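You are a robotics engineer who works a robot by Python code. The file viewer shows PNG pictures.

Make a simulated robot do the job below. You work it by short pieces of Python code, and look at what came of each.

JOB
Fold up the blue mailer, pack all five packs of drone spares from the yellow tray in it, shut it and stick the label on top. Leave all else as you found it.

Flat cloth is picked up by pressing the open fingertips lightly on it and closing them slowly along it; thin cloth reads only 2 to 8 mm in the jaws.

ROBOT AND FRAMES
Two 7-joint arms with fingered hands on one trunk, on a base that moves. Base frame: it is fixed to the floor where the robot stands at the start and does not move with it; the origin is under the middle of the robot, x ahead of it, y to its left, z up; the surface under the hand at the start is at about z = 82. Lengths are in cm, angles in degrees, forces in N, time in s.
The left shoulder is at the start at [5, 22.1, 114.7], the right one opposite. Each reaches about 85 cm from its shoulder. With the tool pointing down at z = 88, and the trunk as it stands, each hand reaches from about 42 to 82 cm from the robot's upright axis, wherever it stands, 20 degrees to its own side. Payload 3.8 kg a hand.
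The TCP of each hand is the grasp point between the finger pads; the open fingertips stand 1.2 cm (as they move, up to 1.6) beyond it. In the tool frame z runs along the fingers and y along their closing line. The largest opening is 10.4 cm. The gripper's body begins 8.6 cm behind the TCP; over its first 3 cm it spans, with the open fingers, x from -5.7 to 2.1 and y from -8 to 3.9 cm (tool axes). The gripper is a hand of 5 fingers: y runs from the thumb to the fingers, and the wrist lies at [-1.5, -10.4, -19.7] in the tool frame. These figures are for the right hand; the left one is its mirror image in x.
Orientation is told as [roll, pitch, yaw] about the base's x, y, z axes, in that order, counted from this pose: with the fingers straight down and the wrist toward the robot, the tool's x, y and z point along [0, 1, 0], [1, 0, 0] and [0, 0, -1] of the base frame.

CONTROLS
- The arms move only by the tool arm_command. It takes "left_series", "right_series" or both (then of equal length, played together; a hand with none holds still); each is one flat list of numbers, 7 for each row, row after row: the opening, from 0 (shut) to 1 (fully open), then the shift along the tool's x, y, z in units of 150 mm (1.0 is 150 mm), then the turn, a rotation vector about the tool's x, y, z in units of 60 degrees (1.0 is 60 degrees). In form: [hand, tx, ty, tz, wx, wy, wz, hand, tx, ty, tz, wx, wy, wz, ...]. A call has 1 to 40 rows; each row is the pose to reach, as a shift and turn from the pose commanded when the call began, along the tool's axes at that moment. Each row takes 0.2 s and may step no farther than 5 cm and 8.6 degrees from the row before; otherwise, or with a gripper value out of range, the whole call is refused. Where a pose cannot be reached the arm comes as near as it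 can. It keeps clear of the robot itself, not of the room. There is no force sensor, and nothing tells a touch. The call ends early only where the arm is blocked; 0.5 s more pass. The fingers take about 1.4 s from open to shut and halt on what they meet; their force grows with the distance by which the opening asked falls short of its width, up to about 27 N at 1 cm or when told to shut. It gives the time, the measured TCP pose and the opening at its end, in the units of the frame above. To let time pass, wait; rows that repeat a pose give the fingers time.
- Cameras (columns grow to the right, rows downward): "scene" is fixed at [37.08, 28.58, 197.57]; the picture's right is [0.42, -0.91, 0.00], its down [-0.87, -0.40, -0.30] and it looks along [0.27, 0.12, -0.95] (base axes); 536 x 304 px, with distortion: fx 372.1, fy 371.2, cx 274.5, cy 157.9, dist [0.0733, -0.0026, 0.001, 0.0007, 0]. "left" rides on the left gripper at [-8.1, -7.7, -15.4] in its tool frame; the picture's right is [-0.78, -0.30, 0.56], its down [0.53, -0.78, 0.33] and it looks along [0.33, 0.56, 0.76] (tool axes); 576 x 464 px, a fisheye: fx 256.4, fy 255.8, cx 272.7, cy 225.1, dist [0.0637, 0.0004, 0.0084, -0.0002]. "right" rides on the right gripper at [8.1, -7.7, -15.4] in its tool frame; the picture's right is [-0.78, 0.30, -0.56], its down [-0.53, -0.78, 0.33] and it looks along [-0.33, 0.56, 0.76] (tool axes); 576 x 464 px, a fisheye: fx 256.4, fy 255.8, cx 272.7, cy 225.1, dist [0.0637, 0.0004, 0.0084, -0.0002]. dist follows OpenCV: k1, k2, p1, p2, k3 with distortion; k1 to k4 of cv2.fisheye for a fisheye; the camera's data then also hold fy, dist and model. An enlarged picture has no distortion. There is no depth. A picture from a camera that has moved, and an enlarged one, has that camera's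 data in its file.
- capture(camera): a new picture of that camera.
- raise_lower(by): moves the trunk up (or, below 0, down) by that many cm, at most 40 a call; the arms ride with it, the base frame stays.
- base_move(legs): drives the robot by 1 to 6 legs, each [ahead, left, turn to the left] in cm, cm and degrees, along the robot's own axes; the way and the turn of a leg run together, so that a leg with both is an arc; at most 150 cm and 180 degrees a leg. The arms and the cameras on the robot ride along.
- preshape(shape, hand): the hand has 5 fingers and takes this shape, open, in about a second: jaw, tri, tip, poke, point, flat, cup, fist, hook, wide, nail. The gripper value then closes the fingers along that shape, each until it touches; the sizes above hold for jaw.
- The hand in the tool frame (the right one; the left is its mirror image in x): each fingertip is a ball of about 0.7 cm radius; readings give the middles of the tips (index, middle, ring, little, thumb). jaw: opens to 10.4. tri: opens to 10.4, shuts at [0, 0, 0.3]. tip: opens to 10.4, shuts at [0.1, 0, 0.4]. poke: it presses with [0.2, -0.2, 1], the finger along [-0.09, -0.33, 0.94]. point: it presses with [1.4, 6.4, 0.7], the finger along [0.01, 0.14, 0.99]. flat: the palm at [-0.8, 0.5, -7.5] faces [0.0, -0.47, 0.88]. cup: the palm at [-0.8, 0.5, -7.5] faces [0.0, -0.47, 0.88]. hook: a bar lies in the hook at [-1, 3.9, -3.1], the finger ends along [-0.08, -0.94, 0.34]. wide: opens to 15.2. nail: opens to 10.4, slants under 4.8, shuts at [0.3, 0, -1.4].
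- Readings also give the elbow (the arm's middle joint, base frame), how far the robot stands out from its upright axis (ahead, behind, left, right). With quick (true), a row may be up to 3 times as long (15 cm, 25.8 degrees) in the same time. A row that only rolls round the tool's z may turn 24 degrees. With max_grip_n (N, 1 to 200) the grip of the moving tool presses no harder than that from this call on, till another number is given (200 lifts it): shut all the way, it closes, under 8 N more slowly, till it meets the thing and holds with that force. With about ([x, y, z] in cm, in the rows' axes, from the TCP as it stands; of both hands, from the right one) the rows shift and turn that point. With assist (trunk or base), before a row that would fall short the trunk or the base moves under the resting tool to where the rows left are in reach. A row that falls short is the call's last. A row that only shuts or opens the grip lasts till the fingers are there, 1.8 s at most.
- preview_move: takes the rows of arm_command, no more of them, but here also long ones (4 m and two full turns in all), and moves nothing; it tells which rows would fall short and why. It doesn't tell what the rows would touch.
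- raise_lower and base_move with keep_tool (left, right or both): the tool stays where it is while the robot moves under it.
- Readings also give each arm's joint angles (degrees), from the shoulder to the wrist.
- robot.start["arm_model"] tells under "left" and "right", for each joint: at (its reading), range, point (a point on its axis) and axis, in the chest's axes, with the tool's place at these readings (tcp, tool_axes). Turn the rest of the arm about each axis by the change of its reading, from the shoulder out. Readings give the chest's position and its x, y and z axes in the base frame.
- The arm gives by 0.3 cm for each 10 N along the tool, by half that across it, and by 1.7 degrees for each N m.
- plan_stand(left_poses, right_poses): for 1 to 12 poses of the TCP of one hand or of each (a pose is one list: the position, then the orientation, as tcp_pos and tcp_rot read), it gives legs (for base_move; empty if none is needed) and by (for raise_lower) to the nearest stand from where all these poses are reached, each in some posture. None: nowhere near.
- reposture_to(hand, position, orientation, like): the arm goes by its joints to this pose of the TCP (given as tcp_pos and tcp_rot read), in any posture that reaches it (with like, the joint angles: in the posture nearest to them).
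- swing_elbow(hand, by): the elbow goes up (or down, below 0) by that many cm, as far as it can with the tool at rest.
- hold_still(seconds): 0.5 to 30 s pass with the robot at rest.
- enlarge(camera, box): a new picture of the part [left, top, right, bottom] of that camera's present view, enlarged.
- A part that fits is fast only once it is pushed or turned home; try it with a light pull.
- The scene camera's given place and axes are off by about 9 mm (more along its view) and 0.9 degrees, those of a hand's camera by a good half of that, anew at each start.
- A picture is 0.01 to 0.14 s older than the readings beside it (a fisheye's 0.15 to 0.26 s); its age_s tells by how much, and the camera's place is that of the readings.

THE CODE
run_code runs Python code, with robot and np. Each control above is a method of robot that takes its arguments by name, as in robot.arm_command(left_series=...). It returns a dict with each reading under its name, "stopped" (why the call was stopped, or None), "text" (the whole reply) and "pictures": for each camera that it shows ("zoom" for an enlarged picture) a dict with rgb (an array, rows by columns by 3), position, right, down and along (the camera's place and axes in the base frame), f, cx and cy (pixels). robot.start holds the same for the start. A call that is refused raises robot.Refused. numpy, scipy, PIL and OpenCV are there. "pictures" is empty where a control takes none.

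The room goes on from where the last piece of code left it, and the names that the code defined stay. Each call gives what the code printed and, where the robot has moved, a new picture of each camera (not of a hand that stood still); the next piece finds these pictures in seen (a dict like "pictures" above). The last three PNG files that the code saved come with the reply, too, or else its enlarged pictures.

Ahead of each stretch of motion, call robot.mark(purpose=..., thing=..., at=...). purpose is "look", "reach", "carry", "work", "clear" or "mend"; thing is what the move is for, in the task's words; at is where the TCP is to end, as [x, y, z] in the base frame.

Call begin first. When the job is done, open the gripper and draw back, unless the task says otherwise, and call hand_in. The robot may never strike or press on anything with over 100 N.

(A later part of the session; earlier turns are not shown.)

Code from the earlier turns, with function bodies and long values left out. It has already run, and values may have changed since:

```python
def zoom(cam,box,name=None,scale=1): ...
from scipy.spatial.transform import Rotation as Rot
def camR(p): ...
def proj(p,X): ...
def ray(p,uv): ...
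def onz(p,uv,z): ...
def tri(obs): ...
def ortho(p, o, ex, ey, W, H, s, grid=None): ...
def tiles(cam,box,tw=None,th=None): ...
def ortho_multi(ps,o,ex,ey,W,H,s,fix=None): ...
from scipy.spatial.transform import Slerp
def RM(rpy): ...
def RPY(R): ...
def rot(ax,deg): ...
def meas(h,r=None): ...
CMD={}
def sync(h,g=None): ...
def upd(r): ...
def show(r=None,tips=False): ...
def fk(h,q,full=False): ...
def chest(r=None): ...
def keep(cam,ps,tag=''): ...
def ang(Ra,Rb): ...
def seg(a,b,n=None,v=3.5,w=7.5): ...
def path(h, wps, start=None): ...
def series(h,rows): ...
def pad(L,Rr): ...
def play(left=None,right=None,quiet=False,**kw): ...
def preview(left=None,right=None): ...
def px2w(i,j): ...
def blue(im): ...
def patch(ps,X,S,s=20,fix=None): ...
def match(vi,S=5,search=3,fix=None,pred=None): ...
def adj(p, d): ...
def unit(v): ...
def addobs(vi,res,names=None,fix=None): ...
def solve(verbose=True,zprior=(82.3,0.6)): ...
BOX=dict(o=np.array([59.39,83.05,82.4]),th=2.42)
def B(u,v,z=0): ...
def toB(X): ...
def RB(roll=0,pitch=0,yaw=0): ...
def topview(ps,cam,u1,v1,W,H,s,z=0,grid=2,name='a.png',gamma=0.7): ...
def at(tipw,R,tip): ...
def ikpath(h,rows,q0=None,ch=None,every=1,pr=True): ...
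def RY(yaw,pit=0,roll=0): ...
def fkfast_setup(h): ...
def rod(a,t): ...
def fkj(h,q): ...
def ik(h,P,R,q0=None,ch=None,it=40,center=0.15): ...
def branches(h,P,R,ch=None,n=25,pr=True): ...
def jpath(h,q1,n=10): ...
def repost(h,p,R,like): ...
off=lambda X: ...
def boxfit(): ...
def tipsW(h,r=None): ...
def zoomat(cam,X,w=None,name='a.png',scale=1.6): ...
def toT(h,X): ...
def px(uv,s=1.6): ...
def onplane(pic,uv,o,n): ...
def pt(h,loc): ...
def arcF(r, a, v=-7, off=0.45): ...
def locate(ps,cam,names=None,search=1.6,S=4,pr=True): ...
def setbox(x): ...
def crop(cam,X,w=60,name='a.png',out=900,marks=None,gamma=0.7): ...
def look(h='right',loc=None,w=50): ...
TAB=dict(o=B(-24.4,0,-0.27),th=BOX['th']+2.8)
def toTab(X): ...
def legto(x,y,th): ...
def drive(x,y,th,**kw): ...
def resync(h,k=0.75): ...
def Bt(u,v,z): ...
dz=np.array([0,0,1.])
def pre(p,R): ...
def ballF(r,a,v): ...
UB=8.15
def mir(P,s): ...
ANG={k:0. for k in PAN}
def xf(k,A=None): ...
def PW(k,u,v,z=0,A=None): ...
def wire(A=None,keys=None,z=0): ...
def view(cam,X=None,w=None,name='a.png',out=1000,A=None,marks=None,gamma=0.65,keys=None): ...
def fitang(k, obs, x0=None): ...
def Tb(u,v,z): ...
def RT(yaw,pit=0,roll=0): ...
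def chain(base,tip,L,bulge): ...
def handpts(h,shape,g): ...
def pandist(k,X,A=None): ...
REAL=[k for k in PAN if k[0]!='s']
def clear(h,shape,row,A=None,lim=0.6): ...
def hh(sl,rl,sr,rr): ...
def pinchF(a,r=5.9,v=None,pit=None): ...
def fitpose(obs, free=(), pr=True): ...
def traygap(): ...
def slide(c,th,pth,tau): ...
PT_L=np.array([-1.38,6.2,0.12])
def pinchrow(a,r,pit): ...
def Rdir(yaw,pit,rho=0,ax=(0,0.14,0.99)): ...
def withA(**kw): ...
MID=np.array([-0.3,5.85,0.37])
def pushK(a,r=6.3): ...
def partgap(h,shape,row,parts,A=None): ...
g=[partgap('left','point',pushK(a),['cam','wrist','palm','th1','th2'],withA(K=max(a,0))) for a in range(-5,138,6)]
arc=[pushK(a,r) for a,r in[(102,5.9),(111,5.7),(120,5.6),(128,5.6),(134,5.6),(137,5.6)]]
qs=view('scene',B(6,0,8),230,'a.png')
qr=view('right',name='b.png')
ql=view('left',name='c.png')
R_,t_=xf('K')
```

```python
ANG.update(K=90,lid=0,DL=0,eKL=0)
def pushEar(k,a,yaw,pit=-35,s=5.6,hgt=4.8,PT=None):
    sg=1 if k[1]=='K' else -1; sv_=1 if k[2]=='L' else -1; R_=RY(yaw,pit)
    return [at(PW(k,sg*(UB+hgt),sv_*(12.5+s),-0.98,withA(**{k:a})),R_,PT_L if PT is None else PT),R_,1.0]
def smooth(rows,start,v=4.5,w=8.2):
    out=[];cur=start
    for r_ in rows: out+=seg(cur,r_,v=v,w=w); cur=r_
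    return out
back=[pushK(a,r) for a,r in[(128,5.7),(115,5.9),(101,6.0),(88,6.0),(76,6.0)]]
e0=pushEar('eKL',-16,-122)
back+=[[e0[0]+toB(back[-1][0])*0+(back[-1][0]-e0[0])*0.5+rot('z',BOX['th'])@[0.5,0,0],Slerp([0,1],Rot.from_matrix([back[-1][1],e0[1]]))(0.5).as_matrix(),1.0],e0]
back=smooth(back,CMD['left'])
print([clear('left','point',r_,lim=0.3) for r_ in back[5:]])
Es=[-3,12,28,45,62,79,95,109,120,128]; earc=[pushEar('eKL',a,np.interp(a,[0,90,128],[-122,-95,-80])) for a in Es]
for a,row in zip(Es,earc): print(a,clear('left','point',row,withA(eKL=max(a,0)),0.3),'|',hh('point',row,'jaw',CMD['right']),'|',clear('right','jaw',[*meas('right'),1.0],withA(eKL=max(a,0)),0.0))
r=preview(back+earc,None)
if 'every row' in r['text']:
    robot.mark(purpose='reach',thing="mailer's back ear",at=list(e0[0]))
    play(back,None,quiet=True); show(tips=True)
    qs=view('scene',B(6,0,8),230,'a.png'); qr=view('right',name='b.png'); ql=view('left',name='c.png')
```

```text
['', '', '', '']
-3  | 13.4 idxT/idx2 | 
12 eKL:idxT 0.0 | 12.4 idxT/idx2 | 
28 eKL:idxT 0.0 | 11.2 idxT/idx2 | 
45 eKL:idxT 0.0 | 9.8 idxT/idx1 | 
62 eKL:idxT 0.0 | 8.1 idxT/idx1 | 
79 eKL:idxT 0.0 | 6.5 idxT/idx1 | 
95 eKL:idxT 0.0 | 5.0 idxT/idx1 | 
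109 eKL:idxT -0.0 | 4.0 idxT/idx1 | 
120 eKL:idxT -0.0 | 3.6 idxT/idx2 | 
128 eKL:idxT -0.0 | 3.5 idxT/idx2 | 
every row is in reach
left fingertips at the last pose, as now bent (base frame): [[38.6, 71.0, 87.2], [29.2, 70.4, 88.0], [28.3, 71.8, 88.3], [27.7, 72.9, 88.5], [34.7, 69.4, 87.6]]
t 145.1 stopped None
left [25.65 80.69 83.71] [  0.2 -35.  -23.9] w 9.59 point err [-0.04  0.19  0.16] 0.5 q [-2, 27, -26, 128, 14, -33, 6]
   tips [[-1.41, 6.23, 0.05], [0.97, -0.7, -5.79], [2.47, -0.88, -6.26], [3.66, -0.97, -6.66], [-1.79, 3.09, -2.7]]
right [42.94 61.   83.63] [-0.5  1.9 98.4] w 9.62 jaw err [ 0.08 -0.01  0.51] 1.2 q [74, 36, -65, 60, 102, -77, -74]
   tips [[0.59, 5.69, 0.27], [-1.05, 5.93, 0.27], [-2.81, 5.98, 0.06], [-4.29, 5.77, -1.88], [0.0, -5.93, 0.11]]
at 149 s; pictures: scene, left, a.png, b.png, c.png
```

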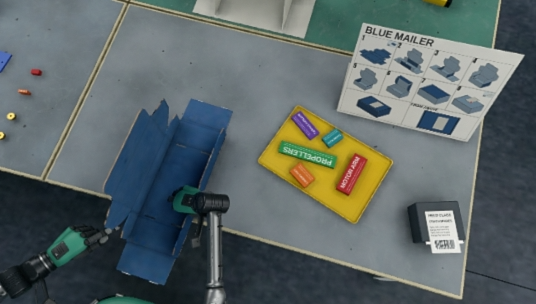

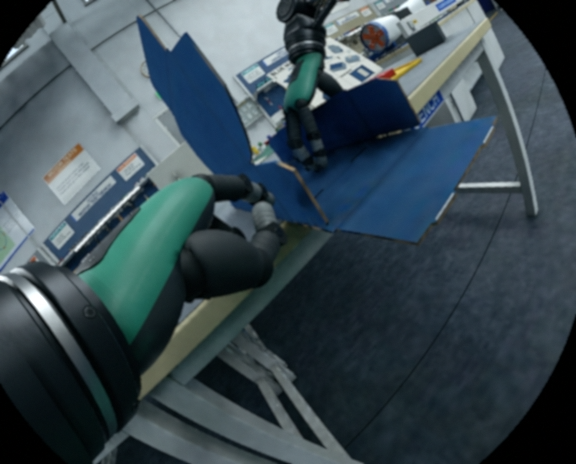

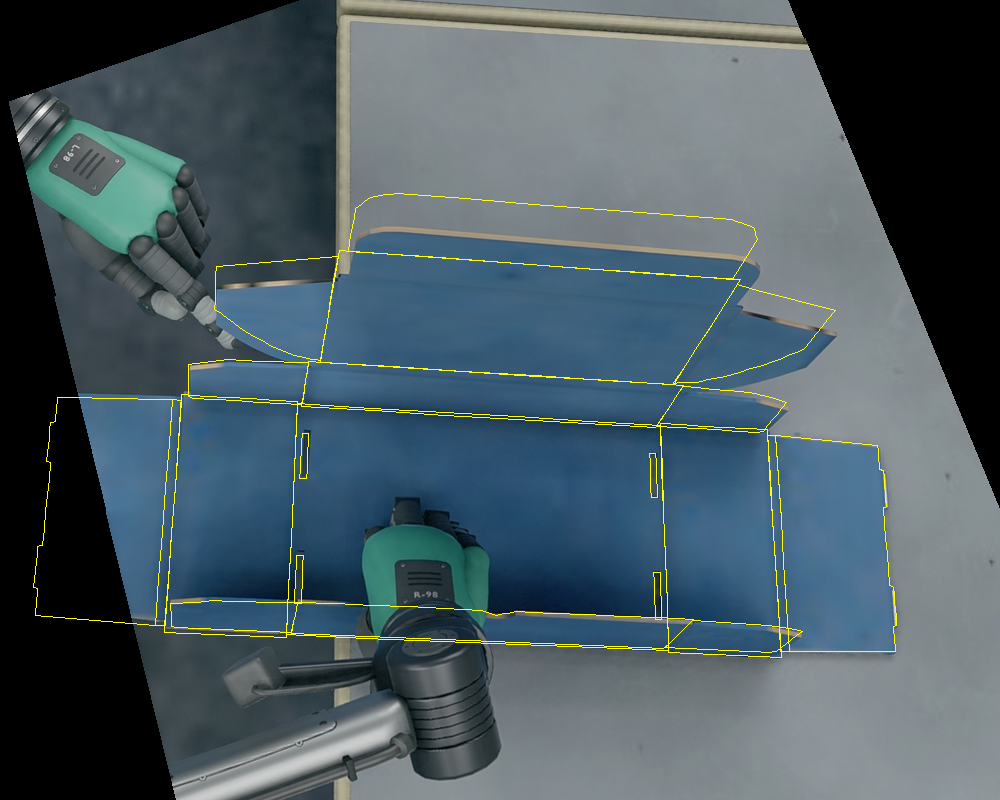

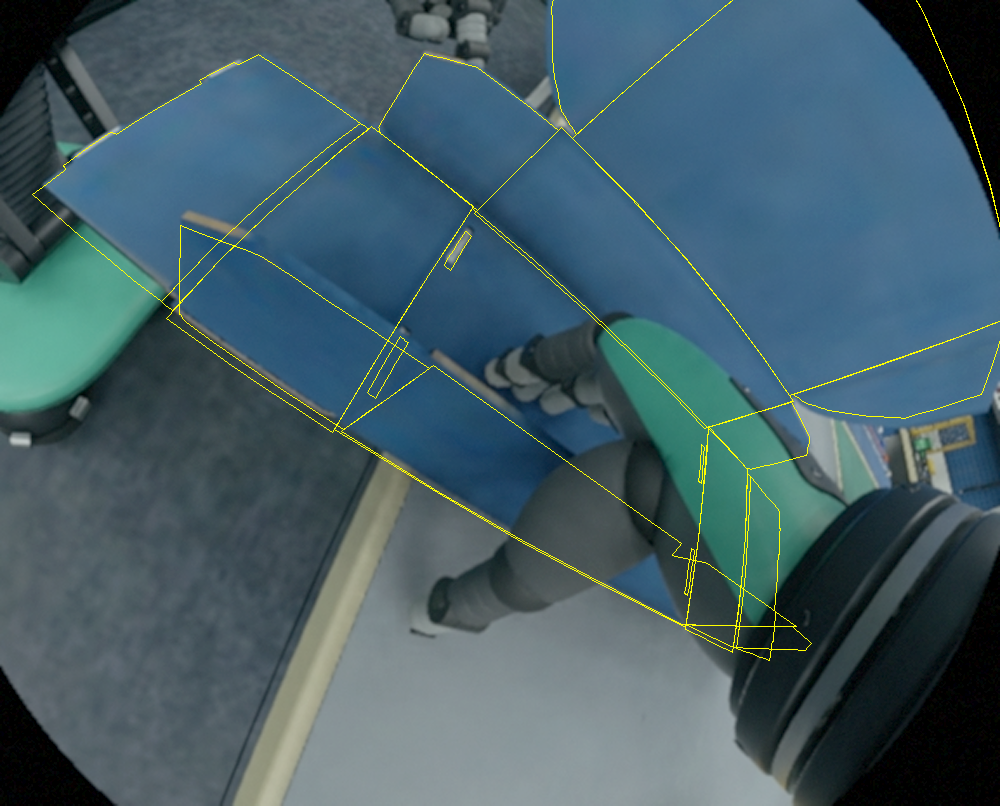

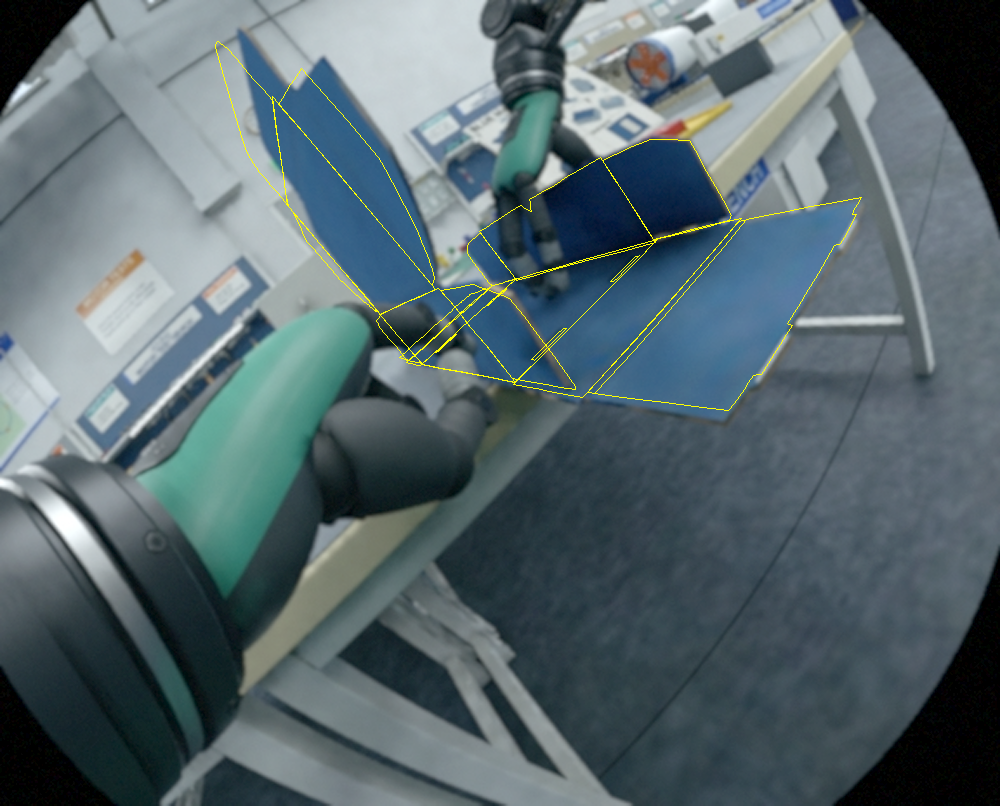

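```python
ANG.update(K=90.5,lid=4.5); resync('left',0.5)
earc=smooth([pushEar('eKL',a,np.interp(a,[0,90,128],[-122,-95,-82])) for a in [-3,12,28,45,62,79,95,109,120,127,129]],CMD['left'])
robot.mark(purpose='work',thing="mailer's back ear",at=list(earc[-1][0]))
play(earc,None,quiet=True)
ANG['eKL']=128; qs=view('scene',B(3,12,4),90,'a.png',700)
rel=[pushEar('eKL',a,-85,-32) for a in[115,97,78,68]]
f0=pushEar('eFL',-16,-84,-32,s=6.0)
R_=RY(-85,-30)
trans=path('left',[(at(B(-2,18.5,8),R_,PT_L),R_,1.0,3),(at(B(-7,19.5,9.8),R_,PT_L),R_,1.0,3),(at(B(-10.6,18.8,8.6),R_,PT_L),R_,1.0,2.5),(f0[0],f0[1],1.0,2)],rel[-1])
ANG['eKL']=85
print([clear('left','point',r_,lim=0.5) for r_ in trans])
RH=RY(0,3); hold2=[at(B(-1.6,-2.4,0.1),RH,MID),RH,1.0]
rowsR=[list(CMD['right'])]*4+path('right',[(CMD['right'][0]+dz*1.5,RH,1.0,1.5),(hold2[0]+dz*1.6,RH,1.0,3.2),(hold2[0]+dz*0.7,RH,1.0,1),(hold2[0],RH,1.0,0.4)])
L_,R__,n=pad(rel+trans,rowsR); print([hh('point',a,'jaw',b) for a,b in zip(L_,R__)][3:])
r=preview(rel+trans,rowsR)
if 'every row' in r['text']:
    robot.mark(purpose='reach',thing="mailer's front ear",at=list(f0[0]))
    play(rel+trans,rowsR,quiet=True); show(tips=True)
    qs=view('scene',B(0,8,4),130,'b.png'); ql=view('left',name='c.png')
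```

```text
['', '', '', '', '', '', '', '', '', '']
['7.5 idxT/idx1', '7.8 idxT/idx1', '11.5 idxT/idx1', '15.3 idxT/palm', '15.7 idx2/cam', '14.0 idx2/cam', '13.0 idx2/cam', '12.2 idx2/cam', '12.7 idx2/cam', '13.3 idx2/cam', '13.9 idx2/cam']
right hand would fall short: row 8, 9, 10, 11, 12, 13, 14 (row 8: the arm is stretched; short by 3.0 cm and 0.0 degrees; the last pose is in reach with the trunk moved by -20.0 cm; with assist the robot looks for a place from which the rows are in reach)
left fingertips at the last pose, as now bent (base frame): [[32.2, 56.0, 87.2], [22.8, 56.2, 88.4], [22.1, 57.6, 88.7], [21.5, 58.7, 89.0], [28.2, 54.7, 87.6]]
right fingertips at the last pose, as now bent (base frame): [[50.5, 67.6, 82.5], [52.1, 68.1, 82.4], [53.8, 68.3, 82.8], [55.3, 68.3, 84.7], [52.7, 56.1, 83.3]]
at 155 s; pictures: scene, left, a.png
```

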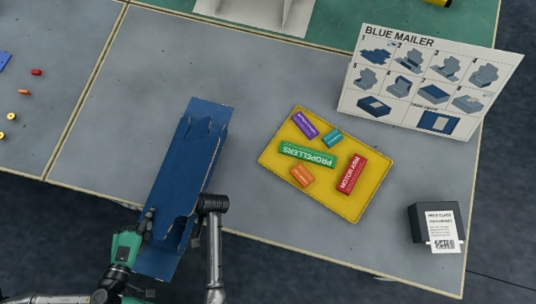

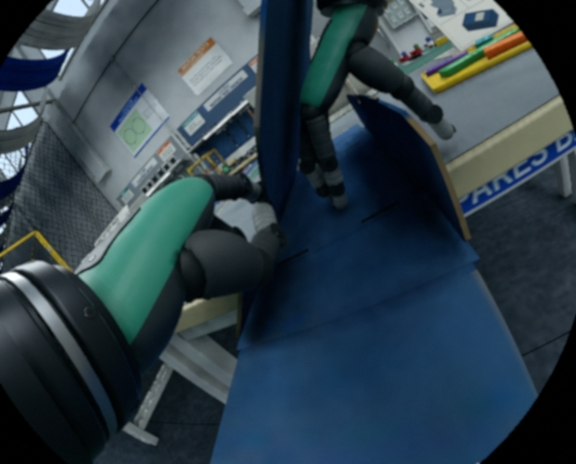

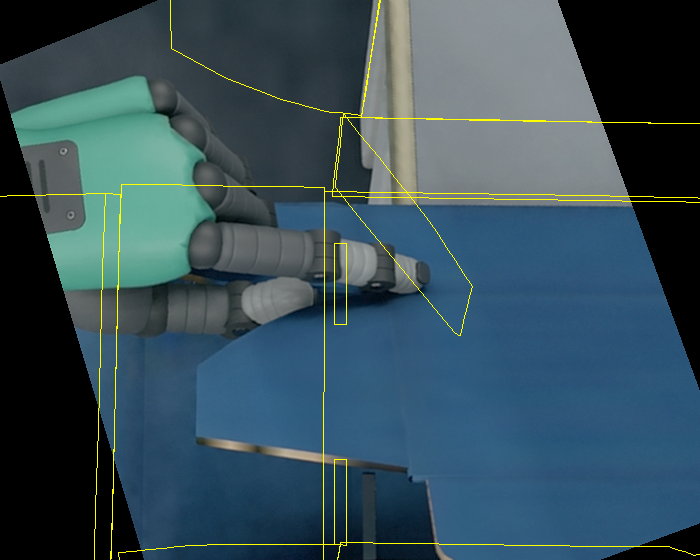

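```python
show(tips=True); print(toB(tipsW('left'))[[0,4]],toB(tipsW('right'))[[0,1,4]])
ANG.update(K=130,lid=0,eKL=0)
qs=view('scene',B(3,3,6),210,'a.png'); qr=view('right',name='b.png'); ql=view('left',name='c.png')
```

```text
t 153.5 stopped None
left [32.94 70.48 83.99] [ -0.9 -36.3  16.2] w 0.0 point err [-0.47 -0.45  0.48] 1.5 q [38, 7, -71, 98, -40, -84, 77]
   tips [[-1.45, 6.44, 0.06], [0.97, -0.74, -5.83], [2.47, -0.88, -6.26], [3.66, -0.97, -6.66], [-1.75, 2.89, -2.64]]
right [42.97 61.01 83.63] [-0.6  2.  98.2] w 9.75 jaw err [ 0.11 -0.    0.51] 1.2 q [74, 36, -65, 60, 101, -77, -74]
   tips [[0.59, 5.69, 0.27], [-1.1, 5.87, 0.35], [-2.81, 5.98, 0.06], [-4.29, 5.77, -1.88], [0.0, -5.93, 0.11]]
[[ 2.83 10.08  5.42]
 [ 1.91 14.45  5.5 ]] [[ -1.57   7.41   0.81]
 [ -1.38   5.72   0.74]
 [-13.17   6.72   1.38]]
at 160 s; pictures: a.png, b.png, c.png
```

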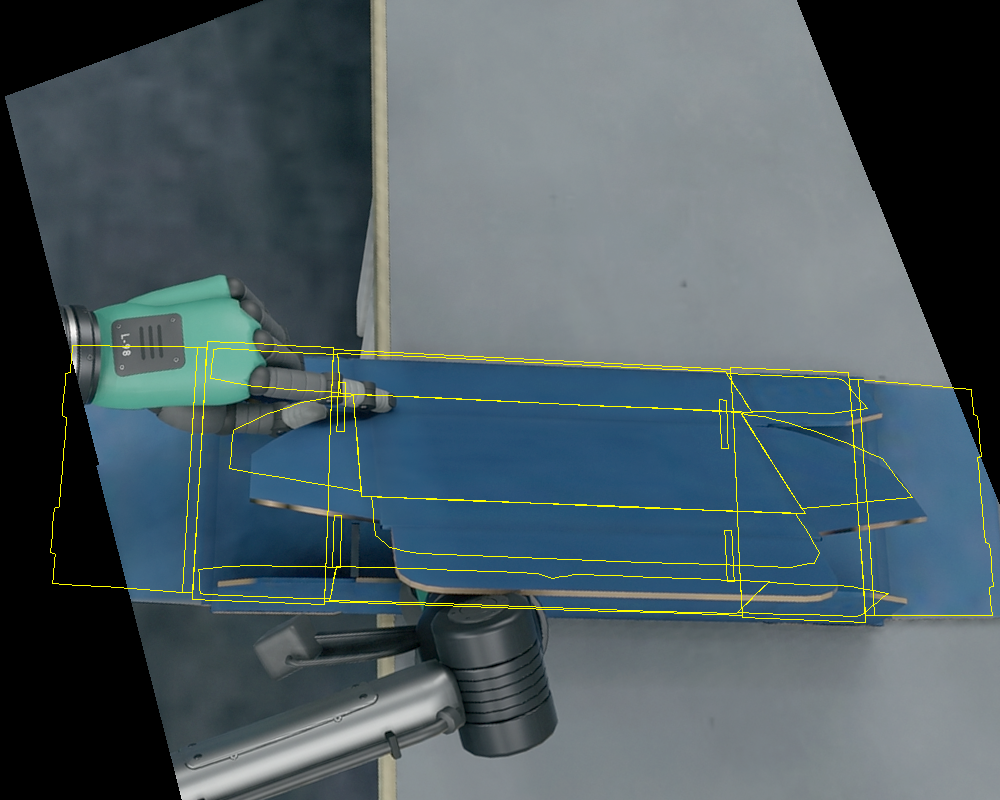

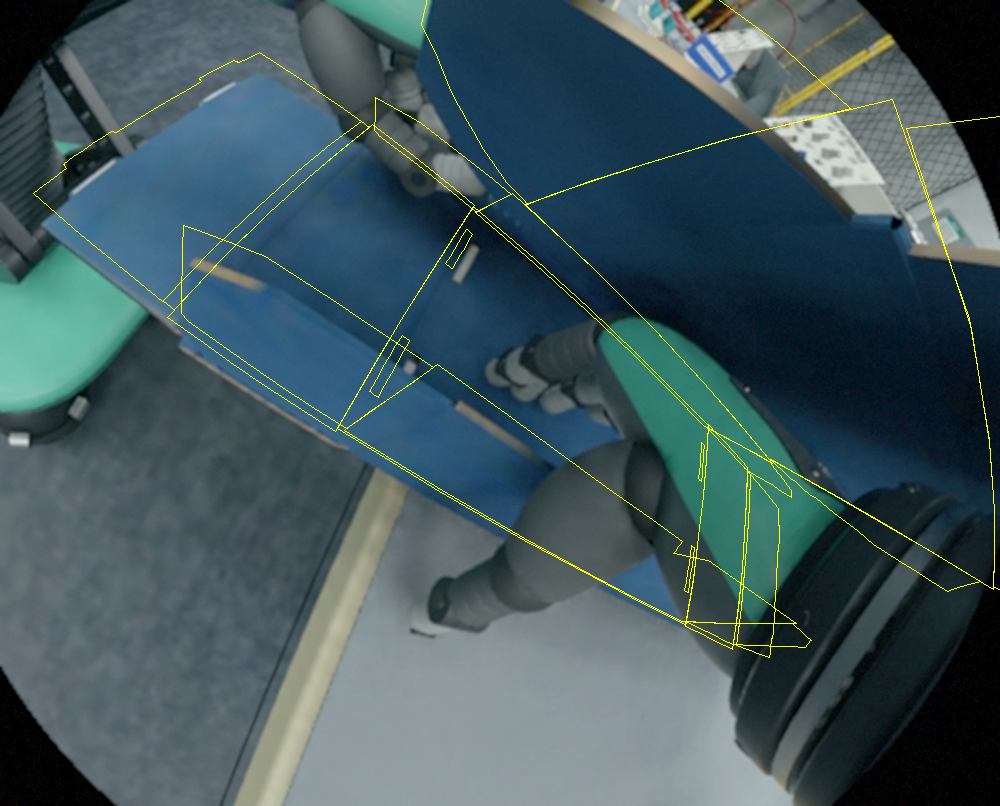

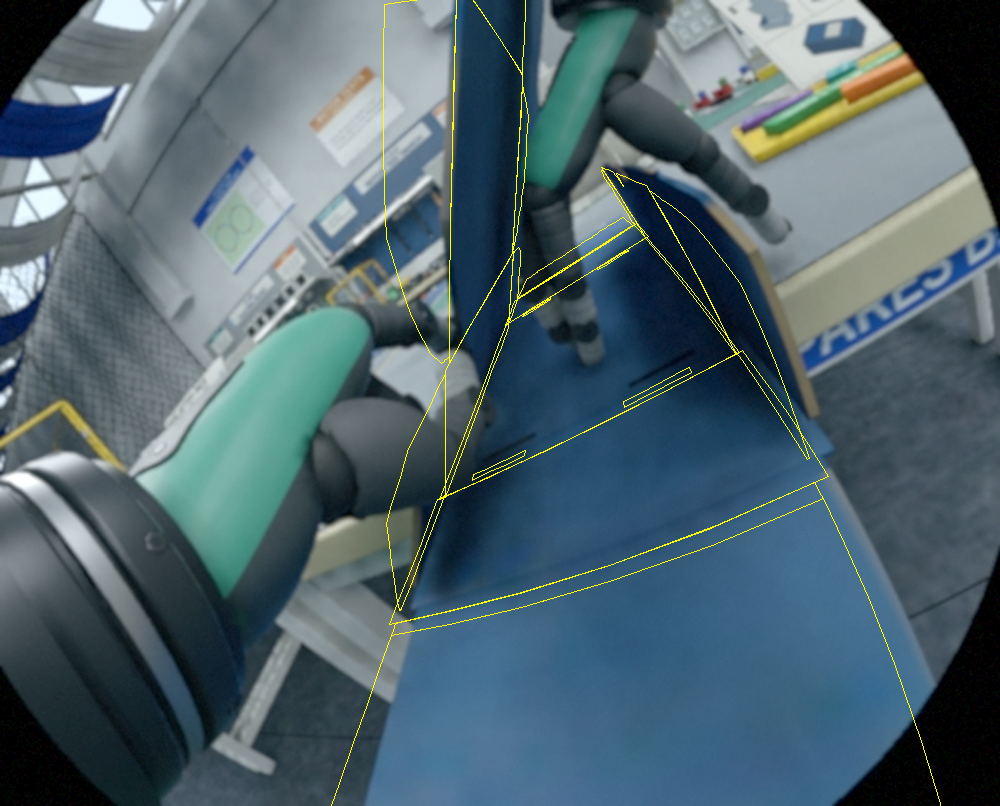

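```python
fitpose([(qs,[218,586],'eFL',(-14.2,20.2,-.28)),(qs,[905,603],'eFR',(-14.2,-20.2,-.28)),(qs,[250,502],'DL',(28.85,18.6,0)),(qs,[926,523],'DR',(28.85,-18.6,0)),(qs,[882,419],'eKR',(14.2,-20.2,0)),(qr,[265,75],'IL',(7.58,28.85,0)),(qr,[42,222],'IL',(-7.58,28.85,0)),(qs,[355,535],'base',(-3.6,12.17,0))],free=('K','lid','F'))
b0=toB(tipsW('left')[0]); print(b0)
rows=[]
for a,yaw,pit in[(134,-88,-35),(126,-96,-35),(116,-104,-35),(105,-112,-35),(93,-120,-35),(81,-128,-33),(70,-135,-30)]:
    R_=RY(yaw,pit); rows.append([at(PW('K',UB+6.6,np.interp(a,[70,110,134],[13.5,11,b0[1]]),-1.05,withA(K=a)),R_,PT_L),R_,1.0]); print(a,clear('left','point',rows[-1],withA(K=max(a,93)),0.1))
robot.mark(purpose='mend',thing="mailer's back wall",at=list(rows[-1][0]))
rows=smooth(rows,CMD['left']); r=preview(rows,None)
if 'every row' in r['text']:
    play(rows,None,quiet=True); show(tips=True); ANG.update(K=93,lid=4)
    qs=view('scene',B(3,3,6),210,'a.png'); qr=view('right',name='b.png'); ql=view('left',name='c.png')
```

```text
fit [ -0.37  -1.1    0.58 134.49  -1.33  88.69] res [  1.   0.   4.  -0.   1.   1.   3.  -0.   0.   0.  -0. -10.  -2.  -3.   1.   3.] tab [ 10.96 -13.66   0.27] 88.73027840686011
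[ 3.31 11.14  5.42]
134 K:idxT 0.0 eKL:th1 -0.6 eKL:th2 -1.1 eKL:th3 -0.9 eKL:thT 0.0
126 K:idxT 0.0 eKL:th2 -0.5 eKL:th3 -0.4
116 K:idxT 0.1
105 K:idxT 0.1
93 K:idxT 0.1
81 
70 
every row is in reach
left fingertips at the last pose, as now bent (base frame): [[34.8, 78.0, 88.2], [29.0, 85.3, 89.8], [29.6, 86.7, 90.1], [30.1, 87.8, 90.4], [31.2, 80.1, 89.1]]
t 161.8 stopped None
left [31.26 82.43 85.06] [  0.  -30.  -36.7] w 0.0 point err [-0.08  0.01 -0.04] 0.0 q [64, 57, -83, 115, 19, -17, 49]
   tips [[-1.85, 5.95, 0.05], [0.99, -0.77, -5.65], [2.47, -0.88, -6.26], [3.66, -0.97, -6.66], [-1.59, 2.79, -2.3]]
right [43.   61.14 83.58] [-0.4  1.7 98.8] w 9.74 jaw err [0.14 0.13 0.46] 1.4 q [74, 36, -65, 60, 102, -77, -74]
   tips [[0.59, 5.69, 0.27], [-1.1, 5.87, 0.35], [-2.81, 5.98, 0.06], [-4.29, 5.77, -1.88], [0.0, -5.93, 0.11]]
at 165 s; pictures: scene, left, a.png, b.png, c.png
```

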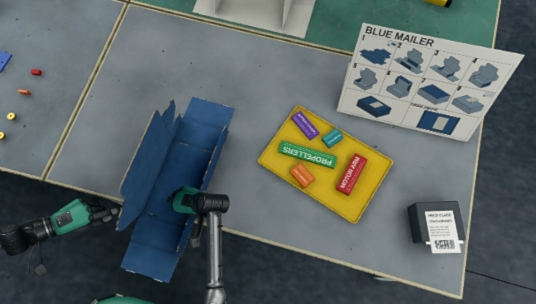

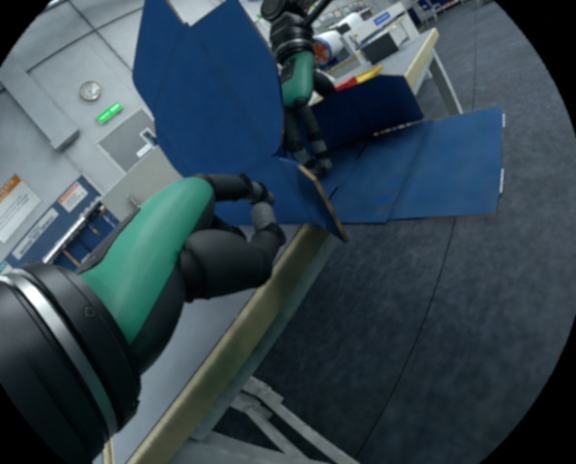

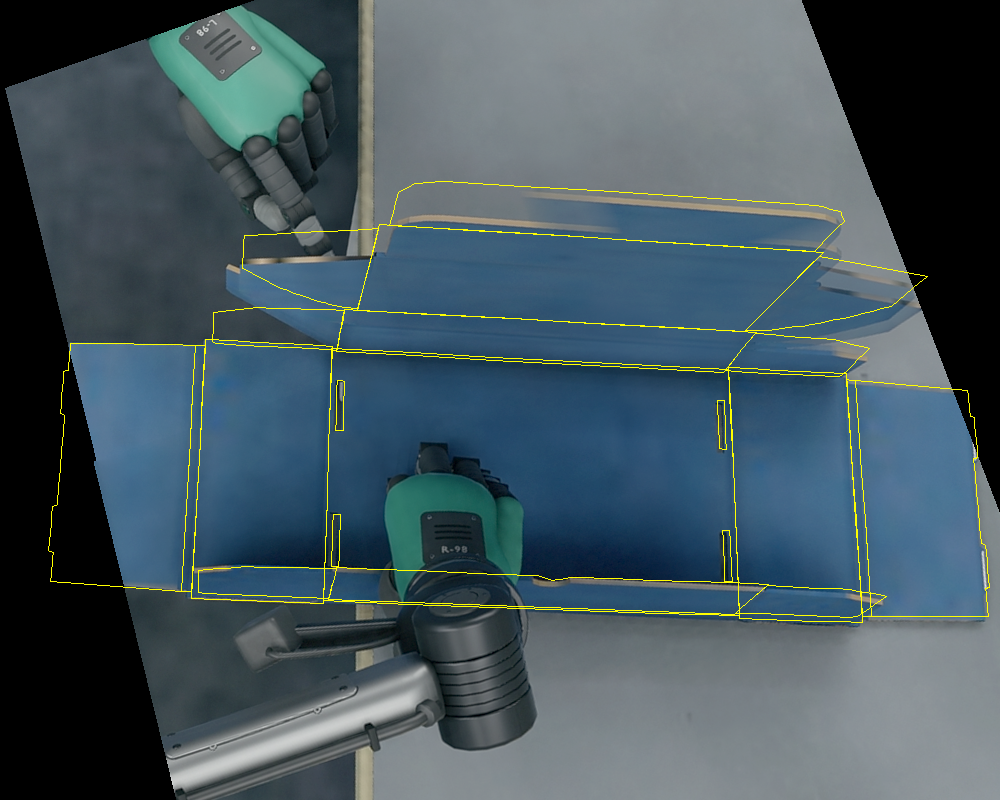

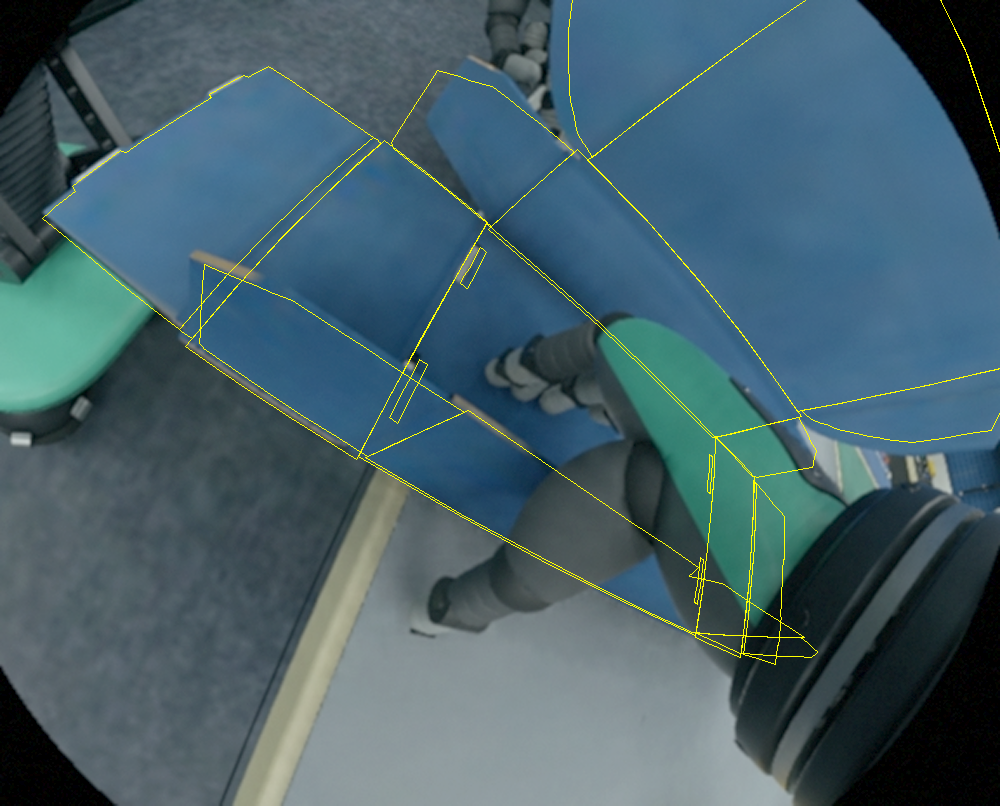

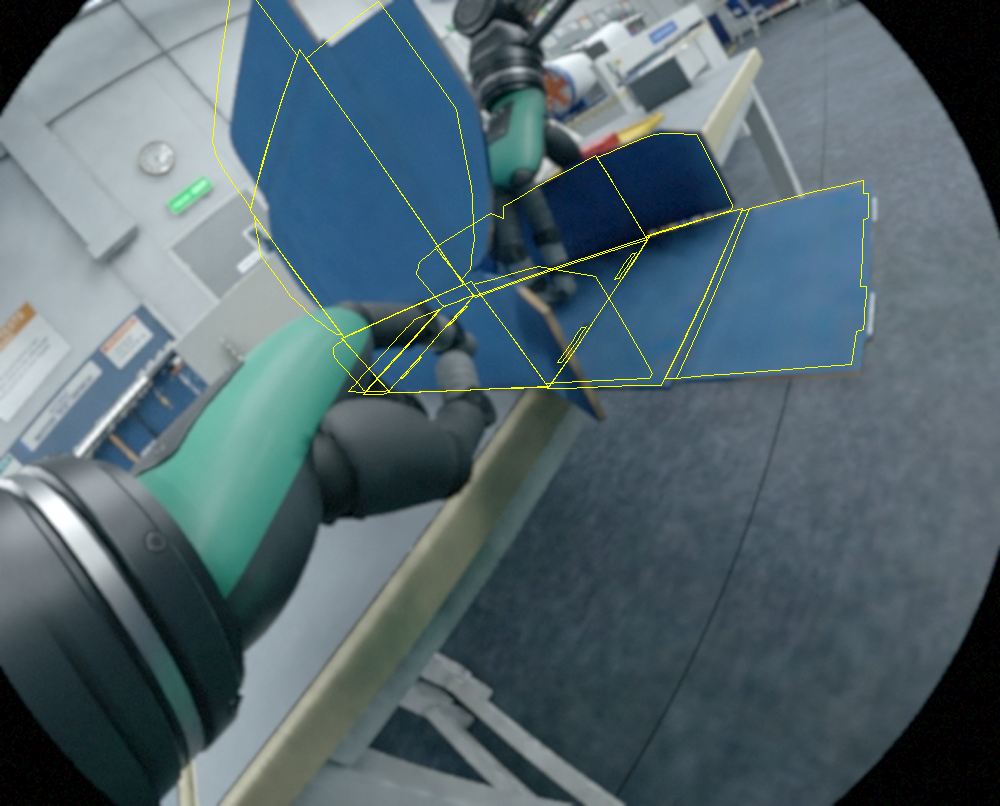

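```python
ANG['eKL']=-25
qs=view('scene',B(3,3,6),210,'a.png'); qr=view('right',name='b.png'); ql=view('left',name='c.png')
```

```text
at 171 s; pictures: a.png, b.png, c.png
```

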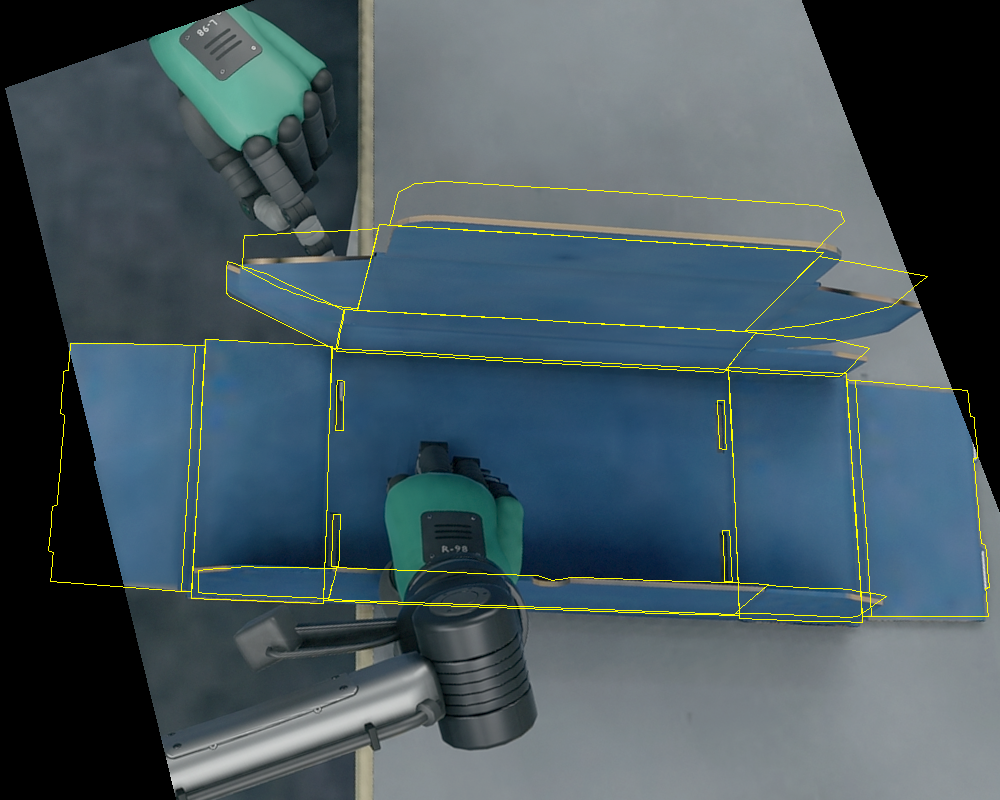

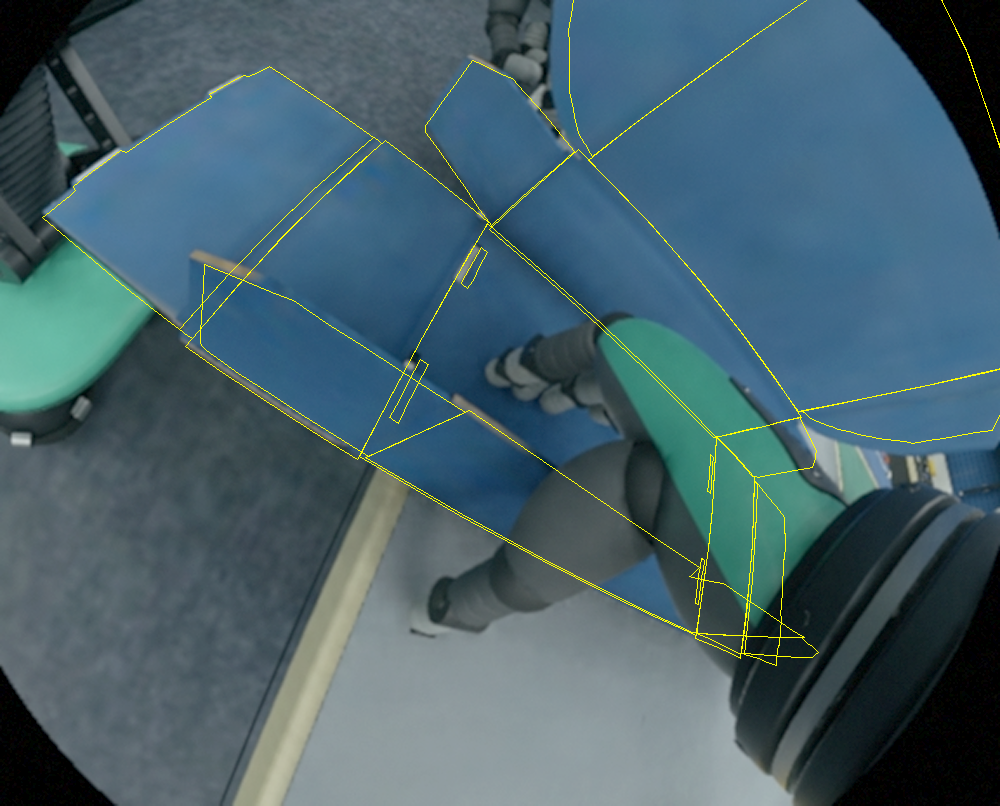

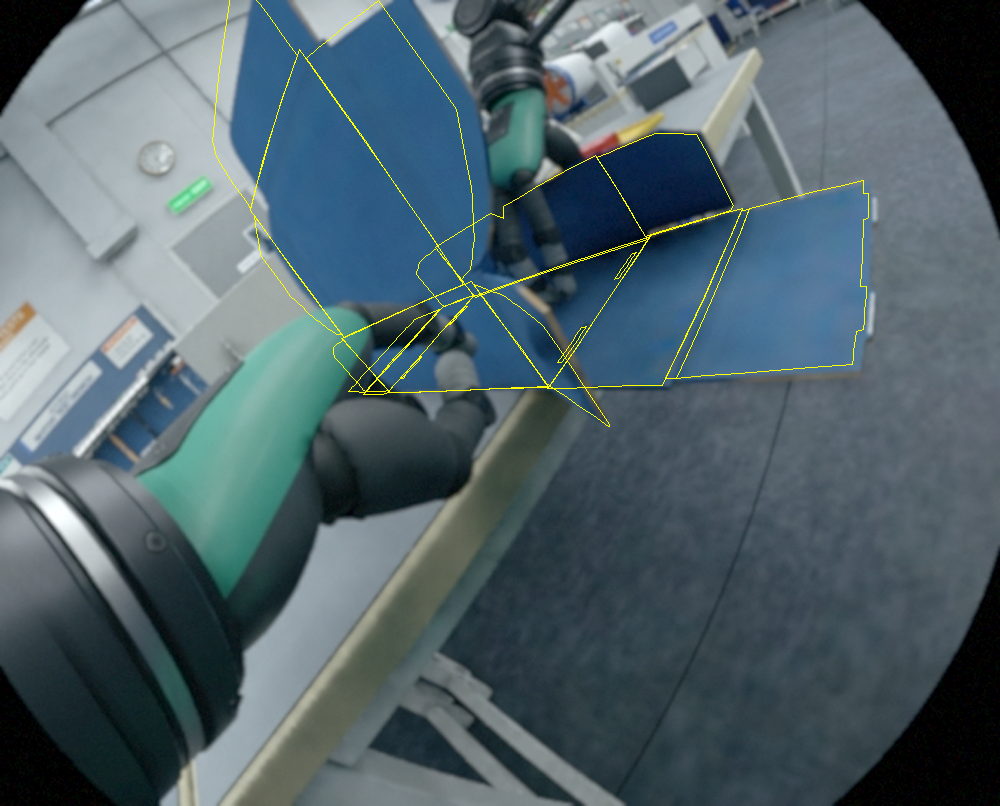

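```python
fitpose([(qs,[968,390],'IR',(7.58,-28.85,0)),(qs,[988,620],'IR',(-7.58,-28.85,0)),(qs,[243,264],'DL',(28.85,18.6,0)),(qs,[920,309],'DR',(28.85,-18.6,0)),(qs,[866,362],'eKR',(14.2,-20.2,0)),(qs,[227,273],'eKL',(14.2,20.2,0)),(qr,[268,67],'IL',(7.58,28.85,0)),(qr,[42,216],'IL',(-7.58,28.85,0)),(qr,[468,58],'eKL',(14.2,20.2,0)),(qr,[196,250],'eFL',(-14.2,20.2,0))],free=('K','lid','eKL','F'))
resync('left',0.5)
s=Tb(-53,-12.5,0)
robot.mark(purpose='reach',thing="mailer's back ear",at=list(CMD['left'][0]))
drive(s[0],s[1],TAB['th'],keep_tool='both'); show(tips=True)
print(toB(tipsW('left'))[[0,4]],toB(tipsW('right'))[[0,1,4]])
qs=view('scene',B(3,3,6),210,'a.png'); qr=view('right',name='b.png')
```

```text
fit [ -0.05   0.23  -0.31 100.57  -0.81 -24.92  89.72] res [-3.  3. -4. -1. -4.  0.  5. -1.  0.  1. -3. -2. -0. -3. -2. -3.  0. -0.  5.  5.] tab [ 10.73 -13.71   0.27] 88.42096811370165
robot [-13.64, 59.48, 9.9]
t 174.2 stopped None
left [31.07 82.64 85.  ] [  0.2 -30.1 -36.9] w 0.0 point err [-0.23  0.21 -0.08] 0.2 q [74, 77, -96, 119, 26, 0, 44]
right [42.8  61.07 83.6 ] [-0.4  1.8 98.5] w 9.68 jaw err [-0.06  0.06  0.48] 1.3 q [73, 32, -68, 73, 96, -70, -57]
t 174.2 stopped None
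left [31.07 82.64 85.  ] [  0.2 -30.1 -36.9] w 0.0 point err [-0.23  0.21 -0.08] 0.2 q [74, 77, -96, 119, 26, 0, 44]
   tips [[-1.24, 6.24, 0.0], [0.99, -0.77, -5.65], [2.47, -0.88, -6.26], [3.66, -0.97, -6.66], [-1.64, 3.15, -2.62]]
right [42.8  61.07 83.6 ] [-0.4  1.8 98.5] w 9.68 jaw err [-0.06  0.06  0.48] 1.3 q [73, 32, -68, 73, 96, -70, -57]
   tips [[0.59, 5.69, 0.27], [-1.1, 5.87, 0.35], [-2.81, 5.98, 0.06], [-4.29, 5.77, -1.88], [0.0, -5.93, 0.11]]
[[11.61 13.51  5.78]
 [14.13 16.62  6.49]] [[ -1.02   8.48   0.8 ]
 [ -0.82   6.79   0.73]
 [-12.62   7.78   1.33]]
at 177 s; pictures: scene, a.png, b.png
```

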